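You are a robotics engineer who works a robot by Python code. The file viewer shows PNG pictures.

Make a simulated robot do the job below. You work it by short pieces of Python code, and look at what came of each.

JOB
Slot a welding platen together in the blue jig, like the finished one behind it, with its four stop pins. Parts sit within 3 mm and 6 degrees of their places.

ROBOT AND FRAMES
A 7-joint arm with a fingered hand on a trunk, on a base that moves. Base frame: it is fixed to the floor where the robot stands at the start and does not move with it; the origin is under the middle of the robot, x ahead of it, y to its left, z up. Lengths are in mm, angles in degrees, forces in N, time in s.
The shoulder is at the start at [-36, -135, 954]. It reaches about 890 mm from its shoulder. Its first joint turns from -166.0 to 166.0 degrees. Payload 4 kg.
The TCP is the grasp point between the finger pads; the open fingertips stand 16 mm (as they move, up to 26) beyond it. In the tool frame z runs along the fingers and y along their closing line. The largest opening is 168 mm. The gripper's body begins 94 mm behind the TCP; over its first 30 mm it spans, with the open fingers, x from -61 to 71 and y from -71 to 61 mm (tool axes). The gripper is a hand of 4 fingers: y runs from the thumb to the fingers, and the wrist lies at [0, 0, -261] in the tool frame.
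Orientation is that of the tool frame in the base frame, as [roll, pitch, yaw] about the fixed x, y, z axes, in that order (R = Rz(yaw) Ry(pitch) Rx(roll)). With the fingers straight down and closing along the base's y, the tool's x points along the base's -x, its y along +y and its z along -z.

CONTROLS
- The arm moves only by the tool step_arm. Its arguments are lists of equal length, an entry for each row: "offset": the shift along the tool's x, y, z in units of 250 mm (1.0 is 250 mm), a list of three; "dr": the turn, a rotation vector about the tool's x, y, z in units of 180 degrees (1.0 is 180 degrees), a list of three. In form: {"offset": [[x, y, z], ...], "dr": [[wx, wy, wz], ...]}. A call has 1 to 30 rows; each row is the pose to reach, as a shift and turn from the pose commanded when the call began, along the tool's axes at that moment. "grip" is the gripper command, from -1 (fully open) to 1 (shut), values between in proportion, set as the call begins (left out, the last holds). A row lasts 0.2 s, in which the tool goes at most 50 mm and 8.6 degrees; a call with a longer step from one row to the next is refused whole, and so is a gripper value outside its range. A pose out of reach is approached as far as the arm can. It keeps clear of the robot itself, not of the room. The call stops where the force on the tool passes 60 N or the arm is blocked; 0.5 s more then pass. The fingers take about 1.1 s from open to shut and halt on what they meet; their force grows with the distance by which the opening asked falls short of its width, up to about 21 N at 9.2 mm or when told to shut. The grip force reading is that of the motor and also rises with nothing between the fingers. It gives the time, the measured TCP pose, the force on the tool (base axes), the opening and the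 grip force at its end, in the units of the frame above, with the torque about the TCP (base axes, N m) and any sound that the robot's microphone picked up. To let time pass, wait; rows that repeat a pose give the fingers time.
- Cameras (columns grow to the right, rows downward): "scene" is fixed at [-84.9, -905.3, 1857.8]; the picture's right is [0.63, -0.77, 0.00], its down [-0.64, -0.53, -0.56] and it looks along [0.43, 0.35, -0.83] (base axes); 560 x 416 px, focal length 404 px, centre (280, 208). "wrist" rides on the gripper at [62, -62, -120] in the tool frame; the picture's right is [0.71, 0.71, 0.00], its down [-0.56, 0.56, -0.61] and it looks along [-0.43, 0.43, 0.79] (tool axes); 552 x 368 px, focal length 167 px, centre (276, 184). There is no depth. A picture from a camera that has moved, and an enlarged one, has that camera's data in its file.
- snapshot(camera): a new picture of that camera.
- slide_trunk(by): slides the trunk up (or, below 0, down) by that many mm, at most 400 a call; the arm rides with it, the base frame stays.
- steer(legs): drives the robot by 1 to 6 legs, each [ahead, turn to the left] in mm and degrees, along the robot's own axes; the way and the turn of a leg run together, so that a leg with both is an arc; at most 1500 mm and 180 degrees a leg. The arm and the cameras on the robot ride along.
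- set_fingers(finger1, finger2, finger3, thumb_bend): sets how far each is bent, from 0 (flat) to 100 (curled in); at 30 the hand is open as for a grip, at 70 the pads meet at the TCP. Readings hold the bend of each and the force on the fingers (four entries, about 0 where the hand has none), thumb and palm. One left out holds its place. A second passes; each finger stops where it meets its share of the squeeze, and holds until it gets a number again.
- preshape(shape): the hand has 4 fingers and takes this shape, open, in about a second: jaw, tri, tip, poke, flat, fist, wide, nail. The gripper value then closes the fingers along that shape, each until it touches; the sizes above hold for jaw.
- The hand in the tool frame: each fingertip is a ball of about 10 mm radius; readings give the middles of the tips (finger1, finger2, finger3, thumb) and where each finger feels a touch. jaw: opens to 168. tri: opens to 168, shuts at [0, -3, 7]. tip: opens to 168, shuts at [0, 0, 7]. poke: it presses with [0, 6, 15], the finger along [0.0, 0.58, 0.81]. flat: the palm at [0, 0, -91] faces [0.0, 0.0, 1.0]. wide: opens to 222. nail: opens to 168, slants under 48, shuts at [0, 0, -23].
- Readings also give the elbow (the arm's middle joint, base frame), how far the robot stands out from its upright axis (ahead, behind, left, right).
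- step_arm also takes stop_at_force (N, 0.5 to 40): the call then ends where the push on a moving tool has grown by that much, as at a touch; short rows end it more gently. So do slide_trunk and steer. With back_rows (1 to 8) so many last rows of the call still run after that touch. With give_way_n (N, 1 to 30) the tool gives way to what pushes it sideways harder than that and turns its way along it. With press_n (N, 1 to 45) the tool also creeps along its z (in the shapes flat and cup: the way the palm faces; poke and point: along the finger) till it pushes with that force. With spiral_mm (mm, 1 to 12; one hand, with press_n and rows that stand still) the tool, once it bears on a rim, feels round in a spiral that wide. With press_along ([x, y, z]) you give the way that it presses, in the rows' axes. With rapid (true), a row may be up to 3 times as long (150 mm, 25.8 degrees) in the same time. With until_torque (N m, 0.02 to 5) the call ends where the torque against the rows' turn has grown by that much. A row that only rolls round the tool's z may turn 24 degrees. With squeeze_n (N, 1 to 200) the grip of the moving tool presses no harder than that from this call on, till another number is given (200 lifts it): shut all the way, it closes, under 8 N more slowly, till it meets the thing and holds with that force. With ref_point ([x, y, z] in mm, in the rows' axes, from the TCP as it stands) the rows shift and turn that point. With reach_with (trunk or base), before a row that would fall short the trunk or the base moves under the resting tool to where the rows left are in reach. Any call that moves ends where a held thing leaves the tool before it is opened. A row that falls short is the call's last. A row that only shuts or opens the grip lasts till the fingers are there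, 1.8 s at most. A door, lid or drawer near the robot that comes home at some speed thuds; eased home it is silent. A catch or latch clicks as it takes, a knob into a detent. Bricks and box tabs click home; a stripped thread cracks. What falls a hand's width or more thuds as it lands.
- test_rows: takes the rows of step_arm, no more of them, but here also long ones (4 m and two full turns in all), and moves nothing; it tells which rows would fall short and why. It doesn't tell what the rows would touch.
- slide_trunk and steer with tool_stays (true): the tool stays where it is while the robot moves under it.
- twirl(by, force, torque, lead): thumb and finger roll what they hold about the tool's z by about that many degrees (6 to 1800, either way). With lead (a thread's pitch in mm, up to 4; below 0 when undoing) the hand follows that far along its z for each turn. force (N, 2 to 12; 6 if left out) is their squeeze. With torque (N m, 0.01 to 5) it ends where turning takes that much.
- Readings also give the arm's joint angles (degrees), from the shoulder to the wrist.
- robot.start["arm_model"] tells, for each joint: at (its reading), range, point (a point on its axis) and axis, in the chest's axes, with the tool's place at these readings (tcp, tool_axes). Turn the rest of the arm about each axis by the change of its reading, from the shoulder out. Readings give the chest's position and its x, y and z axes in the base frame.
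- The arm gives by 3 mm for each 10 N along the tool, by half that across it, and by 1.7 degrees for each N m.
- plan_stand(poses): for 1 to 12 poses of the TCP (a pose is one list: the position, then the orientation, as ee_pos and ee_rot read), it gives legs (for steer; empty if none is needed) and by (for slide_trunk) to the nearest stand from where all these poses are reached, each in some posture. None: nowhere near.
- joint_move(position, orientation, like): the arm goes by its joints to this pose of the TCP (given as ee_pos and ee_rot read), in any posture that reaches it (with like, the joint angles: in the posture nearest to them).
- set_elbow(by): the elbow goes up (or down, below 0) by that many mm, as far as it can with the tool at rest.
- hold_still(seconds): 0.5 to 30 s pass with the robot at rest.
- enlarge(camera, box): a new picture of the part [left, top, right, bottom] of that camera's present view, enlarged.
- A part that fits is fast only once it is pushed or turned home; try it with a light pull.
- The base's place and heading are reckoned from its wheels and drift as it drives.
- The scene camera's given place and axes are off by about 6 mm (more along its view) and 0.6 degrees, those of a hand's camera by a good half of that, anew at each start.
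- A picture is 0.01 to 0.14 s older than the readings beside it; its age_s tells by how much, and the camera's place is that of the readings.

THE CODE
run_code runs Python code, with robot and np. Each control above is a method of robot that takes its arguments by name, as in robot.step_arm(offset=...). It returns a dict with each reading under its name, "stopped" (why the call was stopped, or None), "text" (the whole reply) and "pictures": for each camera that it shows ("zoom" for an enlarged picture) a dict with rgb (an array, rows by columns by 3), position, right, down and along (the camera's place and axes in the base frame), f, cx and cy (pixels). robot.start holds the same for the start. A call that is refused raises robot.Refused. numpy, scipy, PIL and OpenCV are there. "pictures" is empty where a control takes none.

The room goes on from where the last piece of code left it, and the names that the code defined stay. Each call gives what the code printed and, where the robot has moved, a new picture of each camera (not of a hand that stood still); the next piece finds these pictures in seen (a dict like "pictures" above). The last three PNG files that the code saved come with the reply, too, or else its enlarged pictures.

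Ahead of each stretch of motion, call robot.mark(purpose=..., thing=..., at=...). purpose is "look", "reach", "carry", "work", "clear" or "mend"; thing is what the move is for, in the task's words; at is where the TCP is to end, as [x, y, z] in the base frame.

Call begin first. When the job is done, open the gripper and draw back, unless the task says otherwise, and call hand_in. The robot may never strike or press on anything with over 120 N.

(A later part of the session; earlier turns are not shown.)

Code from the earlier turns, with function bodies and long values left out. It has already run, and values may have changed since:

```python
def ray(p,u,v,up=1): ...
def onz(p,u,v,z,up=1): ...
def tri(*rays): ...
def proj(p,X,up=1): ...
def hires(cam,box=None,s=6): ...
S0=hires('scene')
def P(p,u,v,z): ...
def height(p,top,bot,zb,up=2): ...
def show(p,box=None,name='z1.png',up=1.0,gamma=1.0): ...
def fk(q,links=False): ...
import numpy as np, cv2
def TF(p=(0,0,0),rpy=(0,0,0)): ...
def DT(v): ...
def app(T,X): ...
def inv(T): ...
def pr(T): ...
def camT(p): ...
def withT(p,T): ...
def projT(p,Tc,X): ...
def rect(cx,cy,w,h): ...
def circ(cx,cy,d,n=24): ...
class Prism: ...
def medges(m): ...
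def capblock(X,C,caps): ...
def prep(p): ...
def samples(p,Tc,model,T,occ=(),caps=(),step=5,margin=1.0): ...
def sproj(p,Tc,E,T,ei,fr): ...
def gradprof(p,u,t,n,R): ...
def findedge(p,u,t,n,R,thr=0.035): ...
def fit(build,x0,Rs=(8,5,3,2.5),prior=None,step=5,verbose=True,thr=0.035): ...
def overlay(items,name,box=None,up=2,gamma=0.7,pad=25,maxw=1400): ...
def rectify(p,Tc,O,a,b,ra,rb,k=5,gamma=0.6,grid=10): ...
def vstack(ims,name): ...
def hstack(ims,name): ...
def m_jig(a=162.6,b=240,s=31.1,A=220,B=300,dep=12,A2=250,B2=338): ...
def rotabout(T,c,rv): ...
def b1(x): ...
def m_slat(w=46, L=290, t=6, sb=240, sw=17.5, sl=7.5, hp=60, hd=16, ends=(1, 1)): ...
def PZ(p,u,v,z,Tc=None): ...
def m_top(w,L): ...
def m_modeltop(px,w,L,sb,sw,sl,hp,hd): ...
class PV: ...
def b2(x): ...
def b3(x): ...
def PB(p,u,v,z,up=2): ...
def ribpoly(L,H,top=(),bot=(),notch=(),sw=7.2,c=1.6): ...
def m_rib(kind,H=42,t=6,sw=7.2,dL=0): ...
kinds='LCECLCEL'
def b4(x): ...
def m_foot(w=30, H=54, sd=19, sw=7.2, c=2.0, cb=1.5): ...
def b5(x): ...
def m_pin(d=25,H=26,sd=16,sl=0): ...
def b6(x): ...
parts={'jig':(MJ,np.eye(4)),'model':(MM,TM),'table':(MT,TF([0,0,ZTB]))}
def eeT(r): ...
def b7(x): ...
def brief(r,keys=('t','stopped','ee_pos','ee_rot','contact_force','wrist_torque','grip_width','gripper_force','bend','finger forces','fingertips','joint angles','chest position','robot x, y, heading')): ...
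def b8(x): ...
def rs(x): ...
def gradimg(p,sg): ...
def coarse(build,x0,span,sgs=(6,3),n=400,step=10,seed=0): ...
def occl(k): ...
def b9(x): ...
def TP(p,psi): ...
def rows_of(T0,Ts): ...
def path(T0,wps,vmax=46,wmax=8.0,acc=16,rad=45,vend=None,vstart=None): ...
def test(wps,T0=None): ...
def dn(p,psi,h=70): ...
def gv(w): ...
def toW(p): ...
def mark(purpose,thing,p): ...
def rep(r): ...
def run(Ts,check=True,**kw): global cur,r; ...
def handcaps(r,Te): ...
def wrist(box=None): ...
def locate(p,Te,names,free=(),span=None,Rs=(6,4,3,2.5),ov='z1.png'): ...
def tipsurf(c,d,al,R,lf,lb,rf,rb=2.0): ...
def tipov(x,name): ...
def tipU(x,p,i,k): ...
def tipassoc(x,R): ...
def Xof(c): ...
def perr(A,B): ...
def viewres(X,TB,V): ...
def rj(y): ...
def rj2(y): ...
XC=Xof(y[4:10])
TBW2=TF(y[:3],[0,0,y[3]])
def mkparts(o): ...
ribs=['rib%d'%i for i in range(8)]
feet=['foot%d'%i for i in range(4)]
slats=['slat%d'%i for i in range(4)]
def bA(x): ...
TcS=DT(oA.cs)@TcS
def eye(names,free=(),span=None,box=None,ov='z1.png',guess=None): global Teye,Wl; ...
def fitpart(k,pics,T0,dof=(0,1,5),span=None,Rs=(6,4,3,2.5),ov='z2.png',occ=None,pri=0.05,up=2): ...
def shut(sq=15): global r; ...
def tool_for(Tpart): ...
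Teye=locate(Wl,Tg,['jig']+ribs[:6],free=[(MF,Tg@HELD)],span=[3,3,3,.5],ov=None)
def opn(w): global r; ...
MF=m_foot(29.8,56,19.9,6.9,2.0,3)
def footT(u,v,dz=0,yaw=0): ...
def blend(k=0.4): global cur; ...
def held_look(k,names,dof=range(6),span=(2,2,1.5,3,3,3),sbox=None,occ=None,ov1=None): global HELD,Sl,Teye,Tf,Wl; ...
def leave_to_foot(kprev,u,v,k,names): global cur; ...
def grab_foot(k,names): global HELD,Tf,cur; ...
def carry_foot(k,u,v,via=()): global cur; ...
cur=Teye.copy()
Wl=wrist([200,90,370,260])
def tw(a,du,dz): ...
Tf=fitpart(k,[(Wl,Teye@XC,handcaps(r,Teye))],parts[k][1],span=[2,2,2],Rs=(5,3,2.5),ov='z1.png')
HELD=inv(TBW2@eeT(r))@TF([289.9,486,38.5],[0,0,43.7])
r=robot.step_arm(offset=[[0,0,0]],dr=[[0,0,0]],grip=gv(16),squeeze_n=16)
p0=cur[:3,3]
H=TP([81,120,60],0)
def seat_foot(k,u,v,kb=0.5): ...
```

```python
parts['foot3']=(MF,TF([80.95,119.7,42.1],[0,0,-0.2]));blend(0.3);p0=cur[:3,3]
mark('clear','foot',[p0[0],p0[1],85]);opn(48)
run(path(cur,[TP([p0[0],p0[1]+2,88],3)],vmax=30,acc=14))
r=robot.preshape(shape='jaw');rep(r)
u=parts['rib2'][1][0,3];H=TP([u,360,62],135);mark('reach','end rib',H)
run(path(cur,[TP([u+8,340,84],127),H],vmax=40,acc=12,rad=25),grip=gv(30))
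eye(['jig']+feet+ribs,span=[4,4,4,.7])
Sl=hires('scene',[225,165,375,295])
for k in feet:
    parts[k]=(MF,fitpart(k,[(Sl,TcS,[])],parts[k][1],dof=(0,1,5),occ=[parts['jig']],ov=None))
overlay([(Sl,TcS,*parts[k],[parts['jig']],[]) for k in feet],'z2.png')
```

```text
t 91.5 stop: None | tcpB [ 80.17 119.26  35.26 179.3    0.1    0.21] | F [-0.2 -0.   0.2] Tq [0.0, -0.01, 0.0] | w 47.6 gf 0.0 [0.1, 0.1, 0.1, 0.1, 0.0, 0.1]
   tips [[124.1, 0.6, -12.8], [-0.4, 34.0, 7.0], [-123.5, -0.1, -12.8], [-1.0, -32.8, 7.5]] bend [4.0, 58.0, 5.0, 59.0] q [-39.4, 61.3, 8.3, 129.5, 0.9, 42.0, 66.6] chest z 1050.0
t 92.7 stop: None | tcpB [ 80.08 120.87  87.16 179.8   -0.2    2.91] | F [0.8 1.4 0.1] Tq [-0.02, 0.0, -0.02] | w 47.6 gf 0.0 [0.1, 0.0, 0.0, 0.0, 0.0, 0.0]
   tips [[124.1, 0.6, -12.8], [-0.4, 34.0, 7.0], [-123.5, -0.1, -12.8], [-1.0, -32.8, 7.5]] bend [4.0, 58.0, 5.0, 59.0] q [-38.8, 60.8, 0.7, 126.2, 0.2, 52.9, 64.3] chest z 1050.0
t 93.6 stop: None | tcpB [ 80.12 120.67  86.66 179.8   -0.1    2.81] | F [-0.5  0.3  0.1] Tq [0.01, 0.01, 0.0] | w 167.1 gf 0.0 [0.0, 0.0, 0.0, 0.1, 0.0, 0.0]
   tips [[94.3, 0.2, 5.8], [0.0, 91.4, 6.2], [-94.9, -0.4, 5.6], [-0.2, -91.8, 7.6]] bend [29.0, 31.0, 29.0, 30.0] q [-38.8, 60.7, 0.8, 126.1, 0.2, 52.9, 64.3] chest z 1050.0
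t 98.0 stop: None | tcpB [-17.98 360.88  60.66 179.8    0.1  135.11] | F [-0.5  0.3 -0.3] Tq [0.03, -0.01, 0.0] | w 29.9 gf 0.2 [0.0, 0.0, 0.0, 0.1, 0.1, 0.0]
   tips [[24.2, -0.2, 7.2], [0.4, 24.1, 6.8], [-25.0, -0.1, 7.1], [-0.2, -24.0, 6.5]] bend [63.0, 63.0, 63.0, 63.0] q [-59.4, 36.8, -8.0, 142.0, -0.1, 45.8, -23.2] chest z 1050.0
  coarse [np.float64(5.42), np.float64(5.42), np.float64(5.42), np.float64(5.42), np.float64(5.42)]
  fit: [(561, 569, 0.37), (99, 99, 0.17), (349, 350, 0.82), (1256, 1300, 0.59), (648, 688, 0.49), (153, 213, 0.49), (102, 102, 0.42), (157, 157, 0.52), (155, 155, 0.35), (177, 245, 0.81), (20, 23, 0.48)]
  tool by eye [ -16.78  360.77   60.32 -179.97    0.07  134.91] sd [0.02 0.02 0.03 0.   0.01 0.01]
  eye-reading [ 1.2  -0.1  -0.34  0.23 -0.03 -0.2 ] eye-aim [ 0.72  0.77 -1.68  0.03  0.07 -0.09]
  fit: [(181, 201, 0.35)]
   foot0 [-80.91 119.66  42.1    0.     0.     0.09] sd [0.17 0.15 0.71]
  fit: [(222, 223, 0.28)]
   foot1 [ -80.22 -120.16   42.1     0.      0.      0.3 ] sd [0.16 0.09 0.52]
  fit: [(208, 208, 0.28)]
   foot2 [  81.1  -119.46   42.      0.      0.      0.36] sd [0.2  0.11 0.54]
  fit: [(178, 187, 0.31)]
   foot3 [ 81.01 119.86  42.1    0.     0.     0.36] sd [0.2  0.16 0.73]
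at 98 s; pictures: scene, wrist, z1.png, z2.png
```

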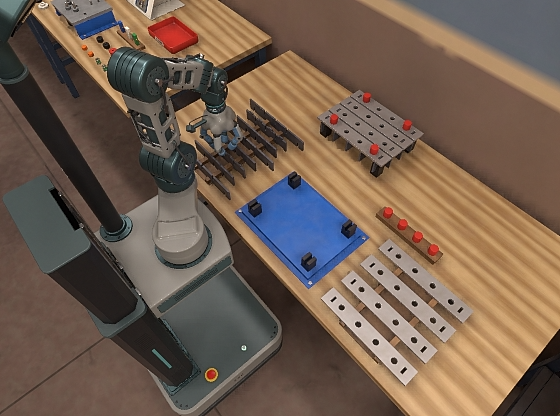

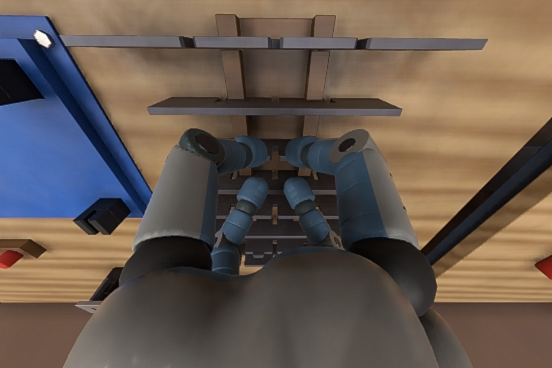

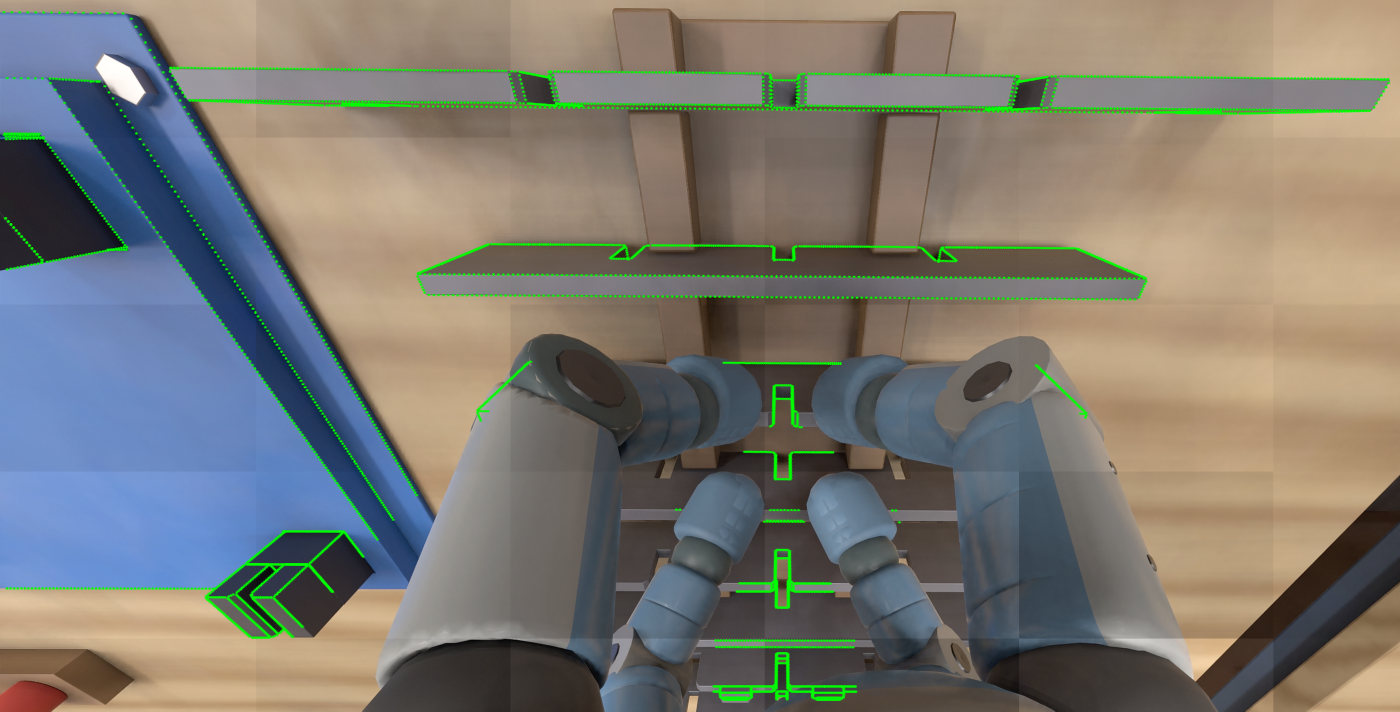

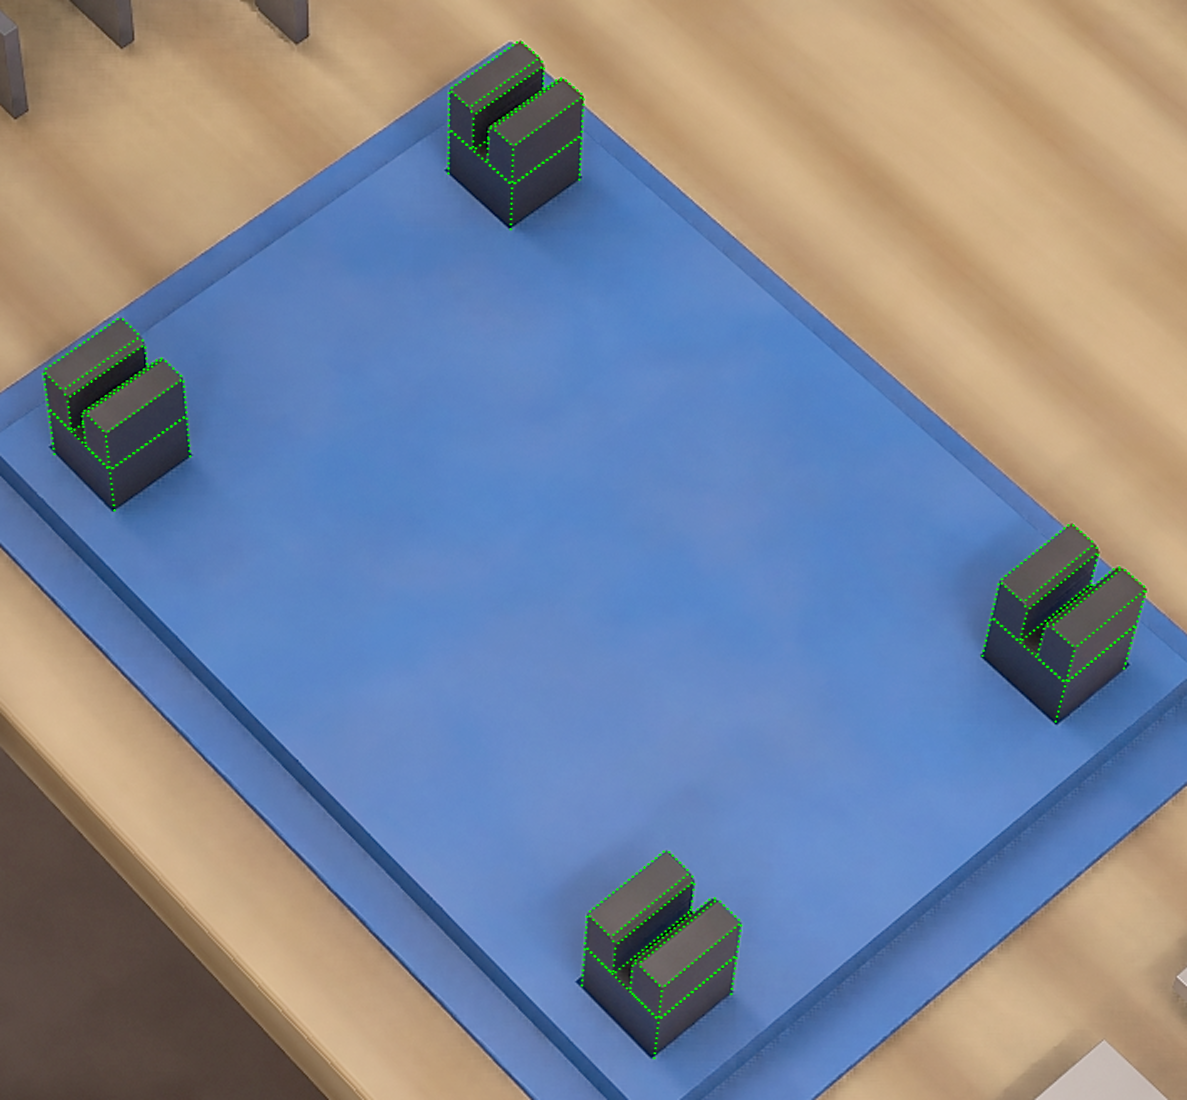

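```python
def grab_rib(k,names,zt=26.5,kb=0.45,dv=0,psi=135):
    global cur,HELD,Tf
    T=parts[k][1];blend(kb);G=TP([T[0,3],T[1,3]+dv,zt],psi);mark('reach',RN[kinds[int(k[3])]],G)
    run(path(cur,[G],vmax=18,acc=7))
    eye(names,span=[3,3,3,.5],ov='z1.png')
    HELD=inv(Teye)@T;print('rib in tool',pr(HELD),'offset in bench',T[:3,3]-Teye[:3,3])
RN={'E':'end rib','L':'long rib','C':'cross rib'}
grab_rib('rib2',['jig']+feet+ribs)
```

```text
t 99.1 stop: None | tcpB [-18.39 358.06  27.16 179.8    0.   135.11] | F [0.  0.5 0.5] Tq [-0.02, -0.02, 0.0] | w 29.9 gf 0.2 [0.1, 0.1, 0.1, 0.0, 0.1, 0.1]
   tips [[24.2, -0.2, 7.2], [0.4, 24.1, 6.8], [-25.0, -0.1, 7.1], [-0.2, -24.0, 6.5]] bend [63.0, 63.0, 63.0, 63.0] q [-63.4, 43.2, -0.4, 143.1, -0.1, 37.1, -25.6] chest z 1050.5
  coarse [np.float64(5.44), np.float64(5.44), np.float64(5.44), np.float64(5.44), np.float64(5.44)]
  fit: [(399, 404, 0.48), (409, 411, 0.65), (1275, 1343, 0.65), (679, 737, 0.44), (373, 492, 0.78), (120, 120, 0.56), (198, 199, 0.76), (74, 83, 0.54)]
  tool by eye [-17.12 359.42  26.16 179.73  -0.   134.93] sd [0.02 0.02 0.03 0.   0.01 0.01]
  eye-reading [ 1.27  1.36 -1.   -0.07 -0.   -0.19] eye-aim [ 0.38 -0.63 -0.34 -0.27 -0.   -0.07]
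rib in tool [   0.71    0.2    -4.13 -179.81   -0.19   44.93] offset in bench [-0.38  0.63  4.13]
at 99 s; pictures: scene, wrist, z1.png
```

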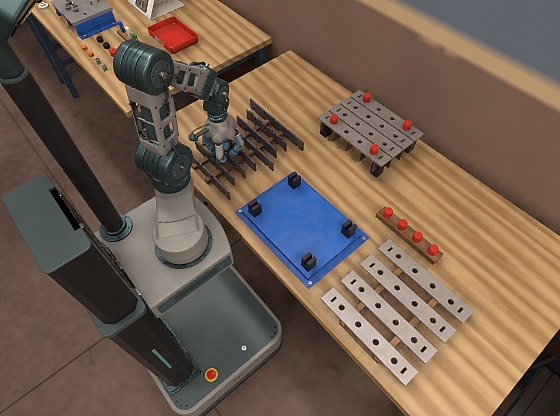

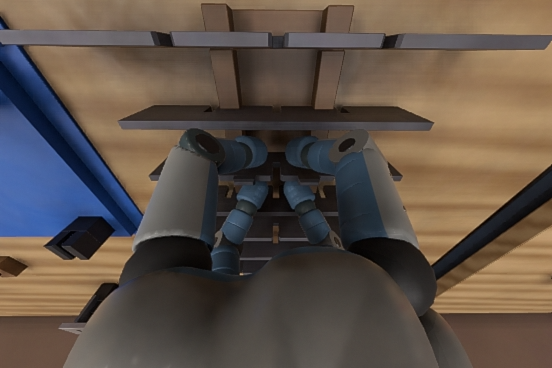

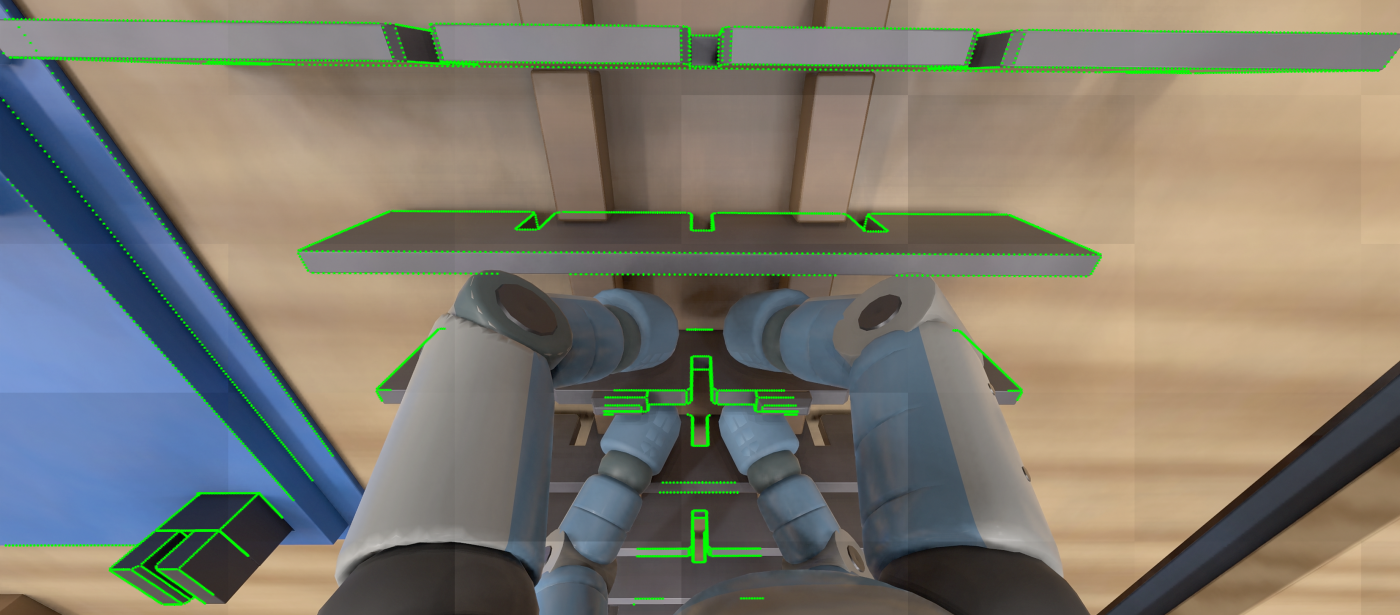

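```python
shut(18)
held_look('rib2',['jig']+feet+[k for k in ribs if k!='rib2'],span=(1,1,1,2,1,1))
```

```text
t 101.5 stop: None | tcpB [-18.26 358.49  27.26 179.7   -0.   135.11] | F [-0.3  0.6  0.6] Tq [0.0, 0.0, 0.0] | w 11.4 gf 17.7 [14.5, 14.8, 16.1, 0.0, 16.8, 0.1]
   tips [[12.5, 0.1, 6.2], [0.1, 13.9, 5.9], [-14.4, 0.5, 5.6], [-0.9, -13.4, 5.3]] bend [69.0, 68.0, 68.0, 67.0] q [-63.4, 43.1, -0.4, 143.1, -0.1, 37.0, -25.5] chest z 1050.5
   touch [[7.9, 3.8, 5.9], [5.4, 9.2, 6.3], [-9.0, -4.8, 5.7], [-4.0, -8.2, 5.8]]
  coarse [np.float64(5.68), np.float64(5.68), np.float64(5.68), np.float64(5.68), np.float64(5.68)]
  fit: [(432, 437, 0.37), (432, 433, 0.64), (1263, 1341, 0.6), (712, 760, 0.41), (35, 35, 0.38), (170, 170, 0.66), (67, 71, 0.56)]
  tool by eye [-17.13 359.78  25.83 179.71   0.06 134.92] sd [0.02 0.02 0.03 0.   0.01 0.01]
  eye-reading [ 1.14  1.29 -1.43  0.01  0.06 -0.2 ] eye-aim [ 0.37 -0.27 -0.67 -0.29  0.06 -0.08]
  coarse [np.float64(3.88), np.float64(3.88), np.float64(3.88), np.float64(3.88), np.float64(3.88)]
  fit: [(362, 383, 0.18), (197, 207, 0.35)]
   rib2 [-17.51 360.49  30.83   0.1   -0.08  90.08] sd [0.08 0.05 0.07 0.09 0.05 0.03]
  in tool [   0.77    0.26   -5.   -179.66   -0.08   44.84]
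at 101 s; pictures: scene, wrist, z2.png
```

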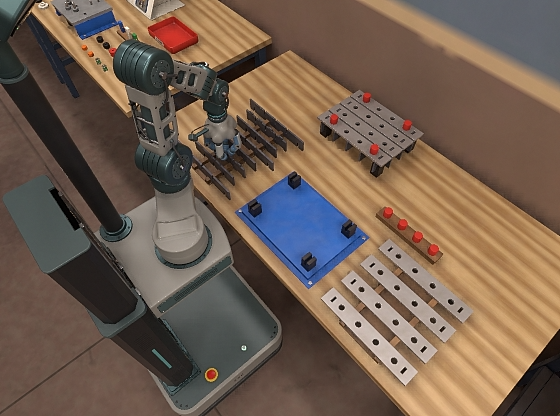

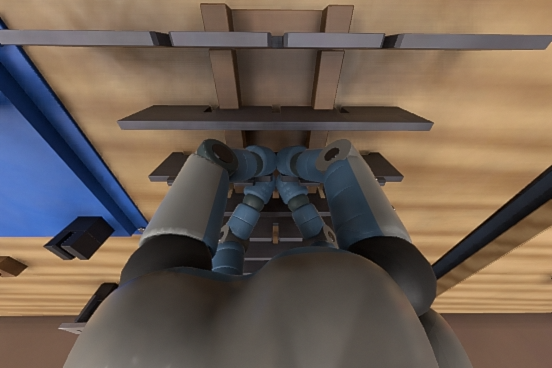

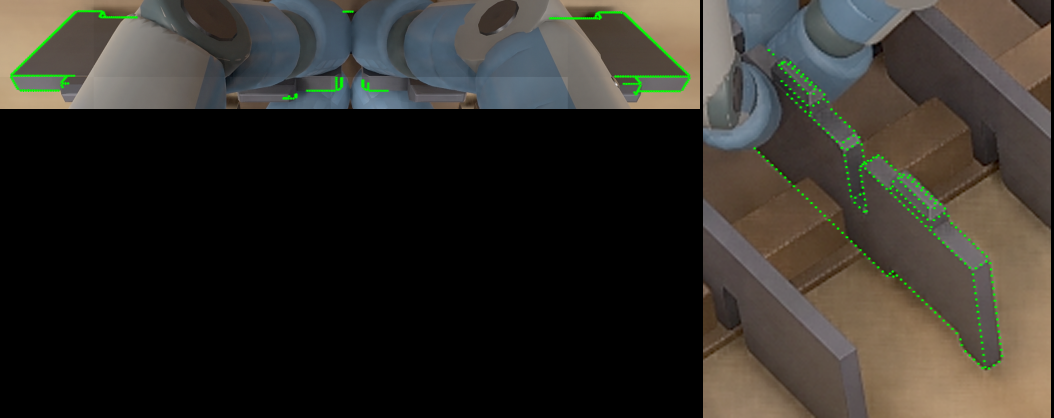

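```python
ZR=61.0
def ribT(u,v,yaw,dz=0): return TF([u,v,ZR+dz],[0,0,yaw])
blend(0.3);p0=cur[:3,3];tg=(0.2,-119.9,0.12)
H=tool_for(ribT(*tg,31));mark('carry','end rib',H)
A=TF([0,0,80])@cur
run(path(cur,[A,TF([0,25,16])@H,H],vmax=40,wmax=7,acc=10,rad=[22,22]))
held_look('rib2',['jig']+feet+slats+['model'],span=(1.5,1.5,1.5,3,1.5,1.5),ov1='z1.png')
```

```text
t 106.4 stop: None | tcpB [  -1.14 -120.85   88.16  179.5    -0.1    45.01] | F [ 0.1 -0.8 -3.9] Tq [0.01, 0.01, -0.01] | w 11.4 gf 17.9 [16.5, 16.3, 16.9, 0.0, 17.6, 0.1]
   tips [[12.5, 0.1, 6.2], [0.1, 13.9, 5.9], [-14.4, 0.5, 5.6], [-0.9, -13.4, 5.3]] bend [69.0, 68.0, 68.0, 67.0] q [-17.4, 79.1, 10.2, 114.6, -0.5, 54.7, -17.3] chest z 1050.4
  coarse [np.float64(4.33), np.float64(4.33), np.float64(4.33), np.float64(4.33), np.float64(4.33)]
  fit: [(337, 337, 0.56), (222, 234, 0.34), (227, 274, 0.5), (210, 211, 0.29), (61, 86, 0.23)]
  tool by eye [  -0.76 -121.27   87.72  179.57    0.01   44.94] sd [0.08 0.08 0.06 0.02 0.04 0.04]
  eye-reading [ 0.38 -0.42 -0.44  0.07  0.11 -0.07] eye-aim [-0.24 -0.98  0.72 -0.12 -0.18 -0.02]
  coarse [np.float64(3.62), np.float64(3.62), np.float64(3.62), np.float64(3.62), np.float64(3.62)]
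  fit: [(342, 384, 0.34), (245, 253, 0.41)]
   rib2 [  -0.14 -121.04   92.72    0.21   -0.22    0.23] sd [0.07 0.04 0.06 0.09 0.05 0.03]
  in tool [   0.6     0.31   -5.   -179.48   -0.08   44.71]
at 106 s; pictures: scene, wrist, z1.png, z2.png
```

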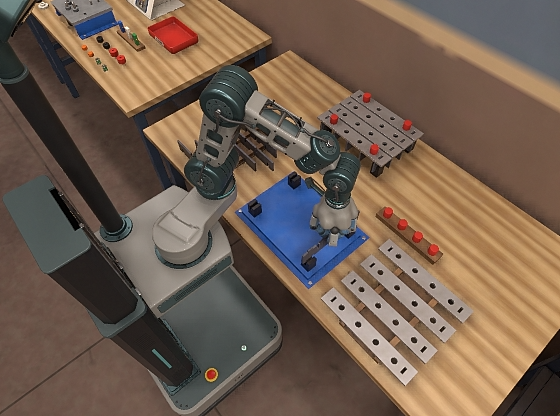

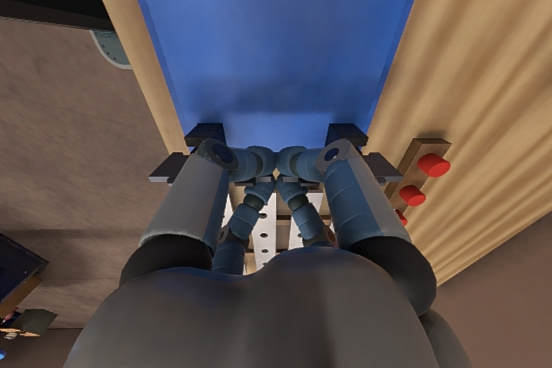

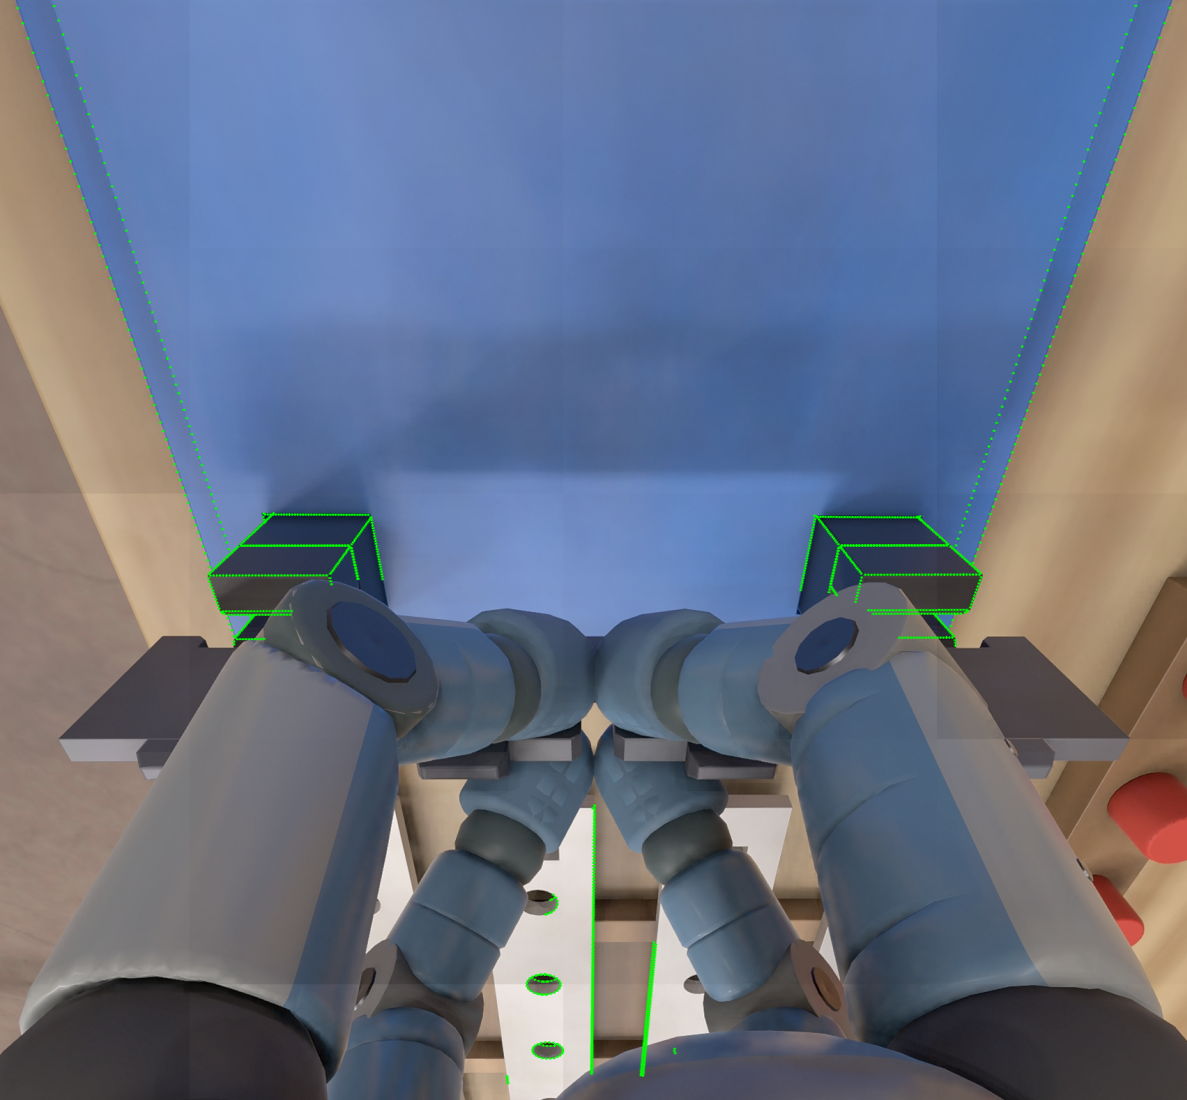

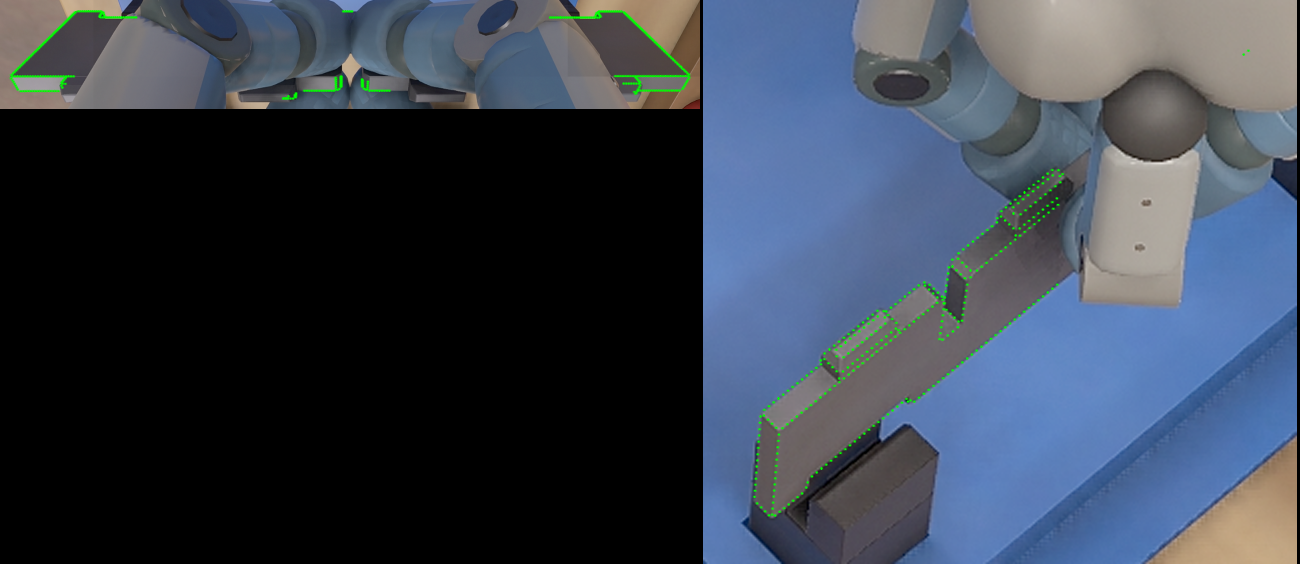

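```python
def seat_rib(k,tg,dzs,kb=0.5,force=12,**kw):
    blend(kb);G=tool_for(ribT(*tg,dzs[-1]));mark('carry',RN[kinds[int(k[3])]],G)
    run([tool_for(ribT(*tg,dz)) for dz in dzs],stop_at_force=force,**kw)
    print('   rib by reading',pr(TBW2@eeT(r)@HELD))
seat_rib('rib2',tg,(27,22.5,18,13.5,9,5,2,-1.2))
held_look('rib2',['jig']+feet+slats+['model'],span=(1.5,1.5,1.5,3,1.5,1.5))
```

```text
t 108.4 stop: None | tcpB [   0.32 -120.49   54.76  179.5     0.4    45.11] | F [ 0.  -1.2 -2.9] Tq [-0.02, -0.03, 0.0] | w 11.6 gf 18.1 [17.3, 17.3, 18.2, 0.0, 18.8, 0.0]
   tips [[12.5, 0.1, 6.2], [-0.1, 13.7, 5.7], [-12.4, -0.1, 6.3], [-0.1, -13.1, 5.0]] bend [69.0, 68.0, 69.0, 67.0] q [-20.5, 81.8, 15.1, 115.1, 0.3, 49.2, -17.4] chest z 1048.6
   rib by reading [   0.96 -120.22   59.76   -0.12    0.01    0.4 ]
  coarse [np.float64(4.17), np.float64(4.17), np.float64(4.17), np.float64(4.17), np.float64(4.17)]
  fit: [(261, 265, 0.95), (173, 185, 0.6), (169, 230, 0.36), (168, 168, 0.27), (39, 58, 0.44)]
  tool by eye [   0.   -119.81   54.85  179.69    0.6    44.96] sd [0.09 0.09 0.05 0.03 0.05 0.05]
  eye-reading [-0.32  0.68  0.1   0.19  0.2  -0.15] eye-aim [0.44 0.34 0.05 0.11 0.29 0.13]
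  coarse [np.float64(3.8), np.float64(3.8), np.float64(3.8), np.float64(3.8), np.float64(3.8)]
  fit: [(261, 283, 0.38), (222, 229, 0.34)]
   rib2 [   0.63 -119.53   59.88    0.02    0.12    0.28] sd [0.07 0.05 0.07 0.14 0.05 0.03]
  in tool [   0.59    0.27   -5.03 -179.34    0.08   44.68]
at 108 s; pictures: scene, wrist, z2.png
```

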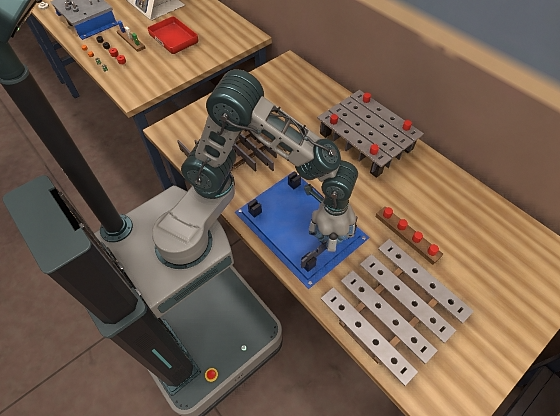

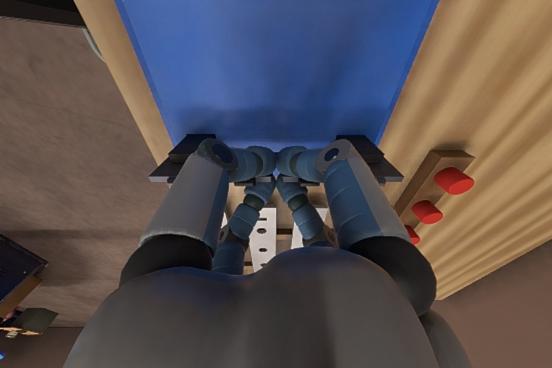

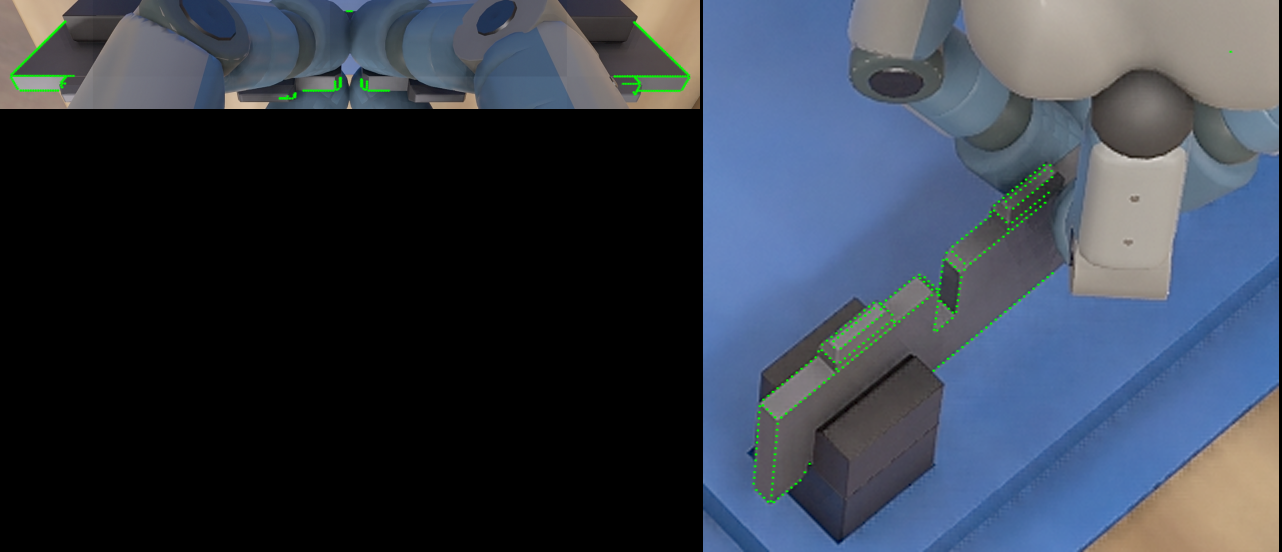

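```python
ZR=60.0
def check_part(k,T0,dof=(0,1,2,4,5),pics=None,ov='z3.png'):
    m=parts[k][0];u=projT(S0,TcS,app(T0,medges(m).reshape(-1,3)))/6
    S=hires('scene',[*(u.min(0)-8),*(u.max(0)+8)]);parts[k]=(m,T0);caps=handcaps(r,Teye)
    T=fitpart(k,[(S,TcS,caps)]+(pics or []),T0,dof=dof,ov=ov,Rs=(4,3,2.5),pri=np.array([.5,.5,.5,.5,.5,.5])[list(dof)],up=3);parts[k]=(m,T);return T
def leave_to_rib(kprev,k,zup=98,via=(),psi=135,names=None):
    global cur
    p0=cur[:3,3];ps0=pr(cur)[5]
    mark('clear',RN[kinds[int(kprev[3])]],[p0[0],p0[1],zup]);opn(30)
    T=parts[k][1];H=TP([T[0,3],T[1,3],62],psi);d=p0[:2]-T[:2,3];d/=np.linalg.norm(d)
    mark('reach',RN[kinds[int(k[3])]],H)
    run(path(cur,[TP([p0[0],p0[1],zup+6],ps0)]+list(via)+[TP([T[0,3]+d[0]*18,T[1,3]+d[1]*18,zup-8],psi),H],vmax=46,acc=14,rad=[22]+[100]*len(via)+[30]))
    eye(['jig']+feet+ribs if names is None else names,span=[4,4,4,.7])
blend(0.4);Tprev=Tf.copy()
leave_to_rib('rib2','rib6')
check_part('rib2',Tprev,dof=(0,1,4,5))
```

```text
t 109.7 stop: None | tcpB [   0.22 -120.51   54.66  179.4     0.4    45.11] | F [ 0.2 -0.1  0.1] Tq [0.02, 0.01, 0.03] | w 31.5 gf 0.1 [0.0, 0.0, 0.1, 0.0, 0.0, 0.1]
   tips [[24.4, -0.1, 5.7], [-0.4, 25.1, 6.8], [-24.5, 0.1, 5.8], [0.6, -25.2, 7.2]] bend [63.0, 63.0, 63.0, 63.0] q [-20.5, 81.7, 15.1, 115.2, 0.3, 49.1, -17.4] chest z 1048.7
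t 113.4 stop: None | tcpB [161.61 360.3   60.26 180.    -0.   135.11] | F [ 0.4  0.2 -0.5] Tq [-0.01, 0.0, -0.02] | w 31.2 gf 0.1 [0.0, 0.0, 0.1, 0.1, 0.0, 0.0]
   tips [[24.4, -0.1, 5.7], [-0.4, 25.1, 6.8], [-24.5, 0.1, 5.8], [0.6, -25.2, 7.2]] bend [63.0, 63.0, 63.0, 63.0] q [-54.9, 40.4, 23.6, 101.1, 0.0, 55.2, -31.3] chest z 1048.9
  coarse [np.float64(5.67), np.float64(5.67), np.float64(5.67), np.float64(5.67), np.float64(5.67)]
  fit: [(267, 267, 0.8), (25, 26, 0.39), (1263, 1295, 0.44), (646, 683, 0.61), (142, 169, 0.39), (133, 137, 0.49)]
  tool by eye [ 162.53  360.43   61.19 -179.96   -0.06  134.95] sd [0.03 0.03 0.05 0.   0.02 0.02]
  eye-reading [ 0.92  0.13  0.93  0.04 -0.06 -0.16] eye-aim [ 0.12  0.38 -0.81  0.04 -0.06 -0.05]
  fit: [(492, 515, 0.32)]
   rib2 [   0.4  -119.59   59.88    0.02   -0.05    0.22] sd [0.13 0.06 0.24 0.09]
at 113 s; pictures: scene, wrist, z1.png, z3.png
```

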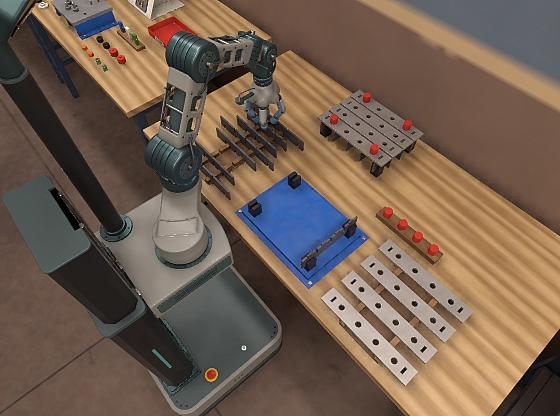

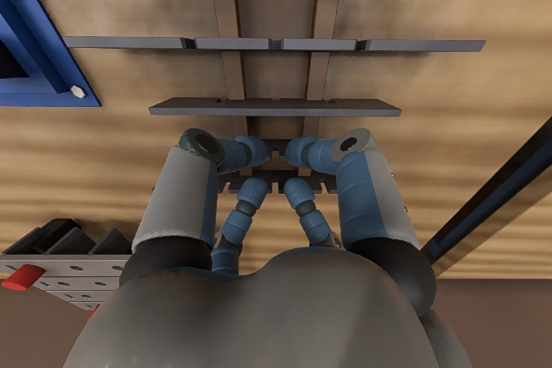

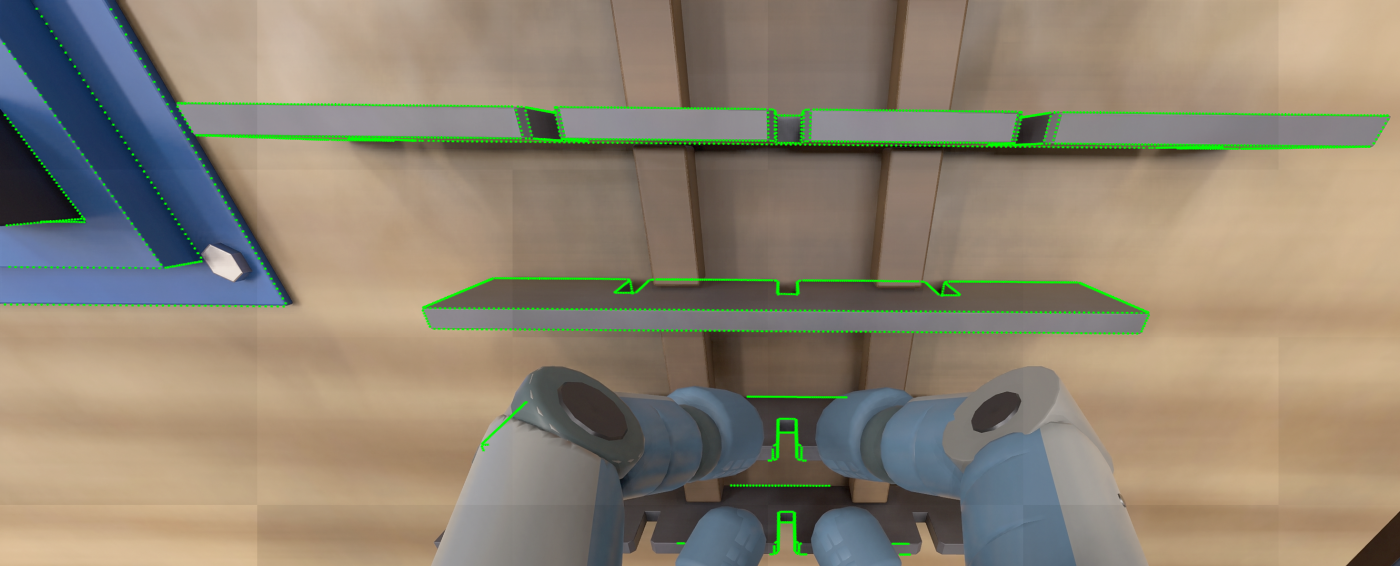

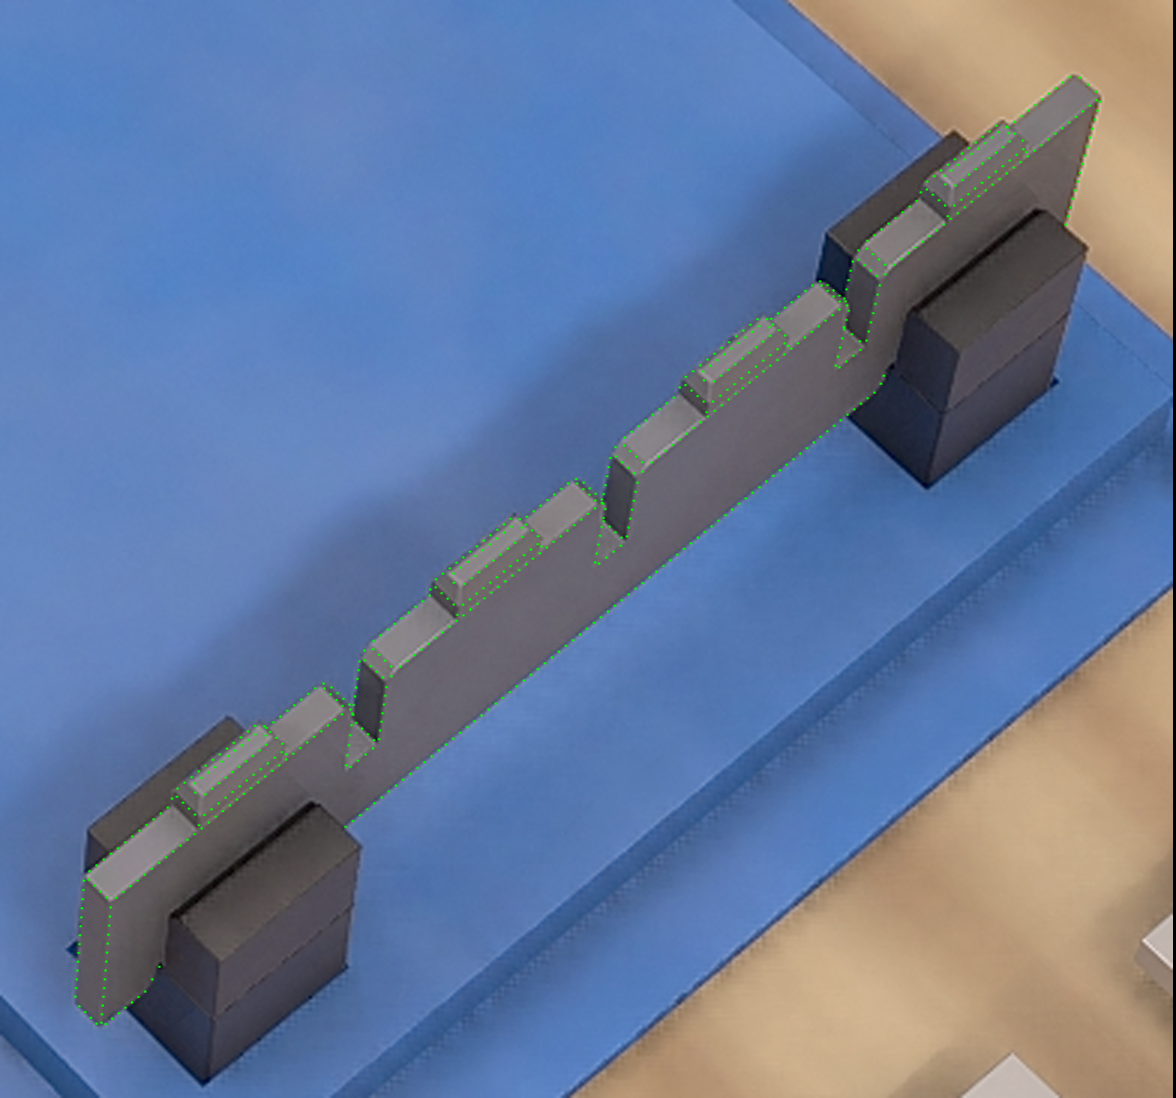

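```python
def others(k): return ['jig']+feet+[q for q in ribs if q!=k]
def take_rib(k,**kw):
    global HELD
    grab_rib(k,['jig']+feet+ribs,**kw)
    T=fitpart(k,[(Wl,Teye@XC,handcaps(r,Teye))],parts[k][1],dof=(0,1,5),ov=None,Rs=(4,3,2.5))
    d=T[:3,3]-Teye[:3,3];print('offset',d);assert np.abs(d[:2]-[0,-kw.get('dv',0)]).max()<2.0
    HELD=inv(Teye)@T;shut(18)
    ff=np.array(r['finger forces'])[[0,1,2,4]];assert ff.min()>5 and ff.max()<30,ff
take_rib('rib6')
blend(0.3);tg=(0.25,120.05,0.12)
H=tool_for(ribT(*tg,32));mark('carry','end rib',H)
run(path(cur,[TF([0,0,80])@cur,TF([10,20,15])@H,H],vmax=40,wmax=7,acc=10,rad=[22,22]))
held_look('rib6',others('rib6')+slats+['model'],span=(1.5,1.5,1.5,3,1.5,1.5),ov1='z1.png')
```

```text
t 114.5 stop: None | tcpB [161.98 359.96  26.76 179.9    0.   135.01] | F [-0.  -0.4 -0.2] Tq [0.01, 0.01, -0.01] | w 31.2 gf 0.1 [0.1, 0.0, 0.1, 0.1, 0.0, 0.0]
   tips [[24.4, -0.1, 5.7], [-0.4, 25.1, 6.8], [-24.5, 0.1, 5.8], [0.6, -25.2, 7.2]] bend [63.0, 63.0, 63.0, 63.0] q [-54.7, 40.3, 27.4, 102.9, -0.1, 49.6, -31.4] chest z 1048.9
  coarse [np.float64(5.4), np.float64(5.4), np.float64(5.4), np.float64(5.4), np.float64(5.4)]
  fit: [(86, 89, 0.99), (1313, 1351, 0.51), (680, 736, 0.52), (357, 466, 0.7), (157, 171, 0.63)]
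  tool by eye [163.67 359.8   27.53 179.94  -0.04 134.9 ] sd [0.02 0.02 0.03 0.   0.02 0.02]
  eye-reading [ 1.69 -0.16  0.77  0.04 -0.04 -0.11] eye-aim [ 1.26 -0.25  1.03 -0.06 -0.04 -0.1 ]
rib in tool [   1.07   -0.71   -2.76 -179.99   -0.07   44.9 ] offset in bench [-1.26  0.25  2.76]
  fit: [(398, 511, 0.66)]
   rib6 [162.42 360.1   30.29   0.     0.    89.98] sd [0.04 0.04 0.03]
offset [-1.25  0.3   2.76]
t 116.2 stop: None | tcpB [162.38 359.42  27.76 179.9    0.   135.01] | F [-1.1  0.6 -0.9] Tq [0.01, 0.02, -0.01] | w 10.9 gf 18.0 [15.7, 16.0, 15.8, 0.0, 17.0, 0.1]
   tips [[13.5, -0.4, 6.2], [0.3, 14.2, 6.1], [-13.4, 0.3, 6.0], [0.9, -12.0, 5.3]] bend [69.0, 68.0, 68.0, 67.0] q [-54.7, 40.3, 27.5, 103.0, 0.0, 49.4, -31.4] chest z 1048.8
   touch [[8.1, 4.0, 6.7], [4.7, 9.3, 6.3], [-9.9, -5.2, 5.8], [-4.5, -7.8, 6.4]]
t 121.2 stop: None | tcpB [ -1.21 119.37  89.56 179.6    0.1   45.31] | F [-0.2 -0.  -3.4] Tq [-0.01, 0.04, -0.02] | w 10.6 gf 18.4 [16.9, 17.0, 16.3, 0.1, 17.1, 0.0]
   tips [[13.5, -0.4, 6.2], [0.3, 14.2, 6.1], [-13.4, 0.3, 6.0], [0.2, -12.5, 6.0]] bend [69.0, 68.0, 68.0, 68.0] q [-48.6, 81.0, -8.7, 135.9, 0.2, 52.4, 11.5] chest z 1049.1
  coarse [np.float64(5.11), np.float64(5.11), np.float64(5.11), np.float64(5.11), np.float64(5.11)]
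  fit: [(646, 646, 0.41), (232, 266, 0.6), (210, 231, 0.81), (164, 164, 0.77), (46, 46, 0.98), (143, 143, 0.94), (211, 211, 0.6), (368, 431, 0.26)]
  tool by eye [ -0.11 119.2   89.41 179.67   0.17  45.06] sd [0.05 0.03 0.05 0.01 0.01 0.02]
  eye-reading [ 1.11 -0.17 -0.15  0.07  0.07 -0.25] eye-aim [-0.06  0.39  0.17 -0.26  0.21  0.02]
  coarse [np.float64(3.64), np.float64(3.64), np.float64(3.64), np.float64(3.64), np.float64(3.64)]
  fit: [(351, 380, 0.41), (288, 292, 0.41)]
   rib6 [ -0.26 119.44  93.14   0.4   -1.09   0.28] sd [0.07 0.04 0.06 0.09 0.04 0.03]
  in tool [   0.06   -0.26   -3.74 -179.25    0.98   44.79]
at 121 s; pictures: scene, wrist, z1.png, z2.png
```

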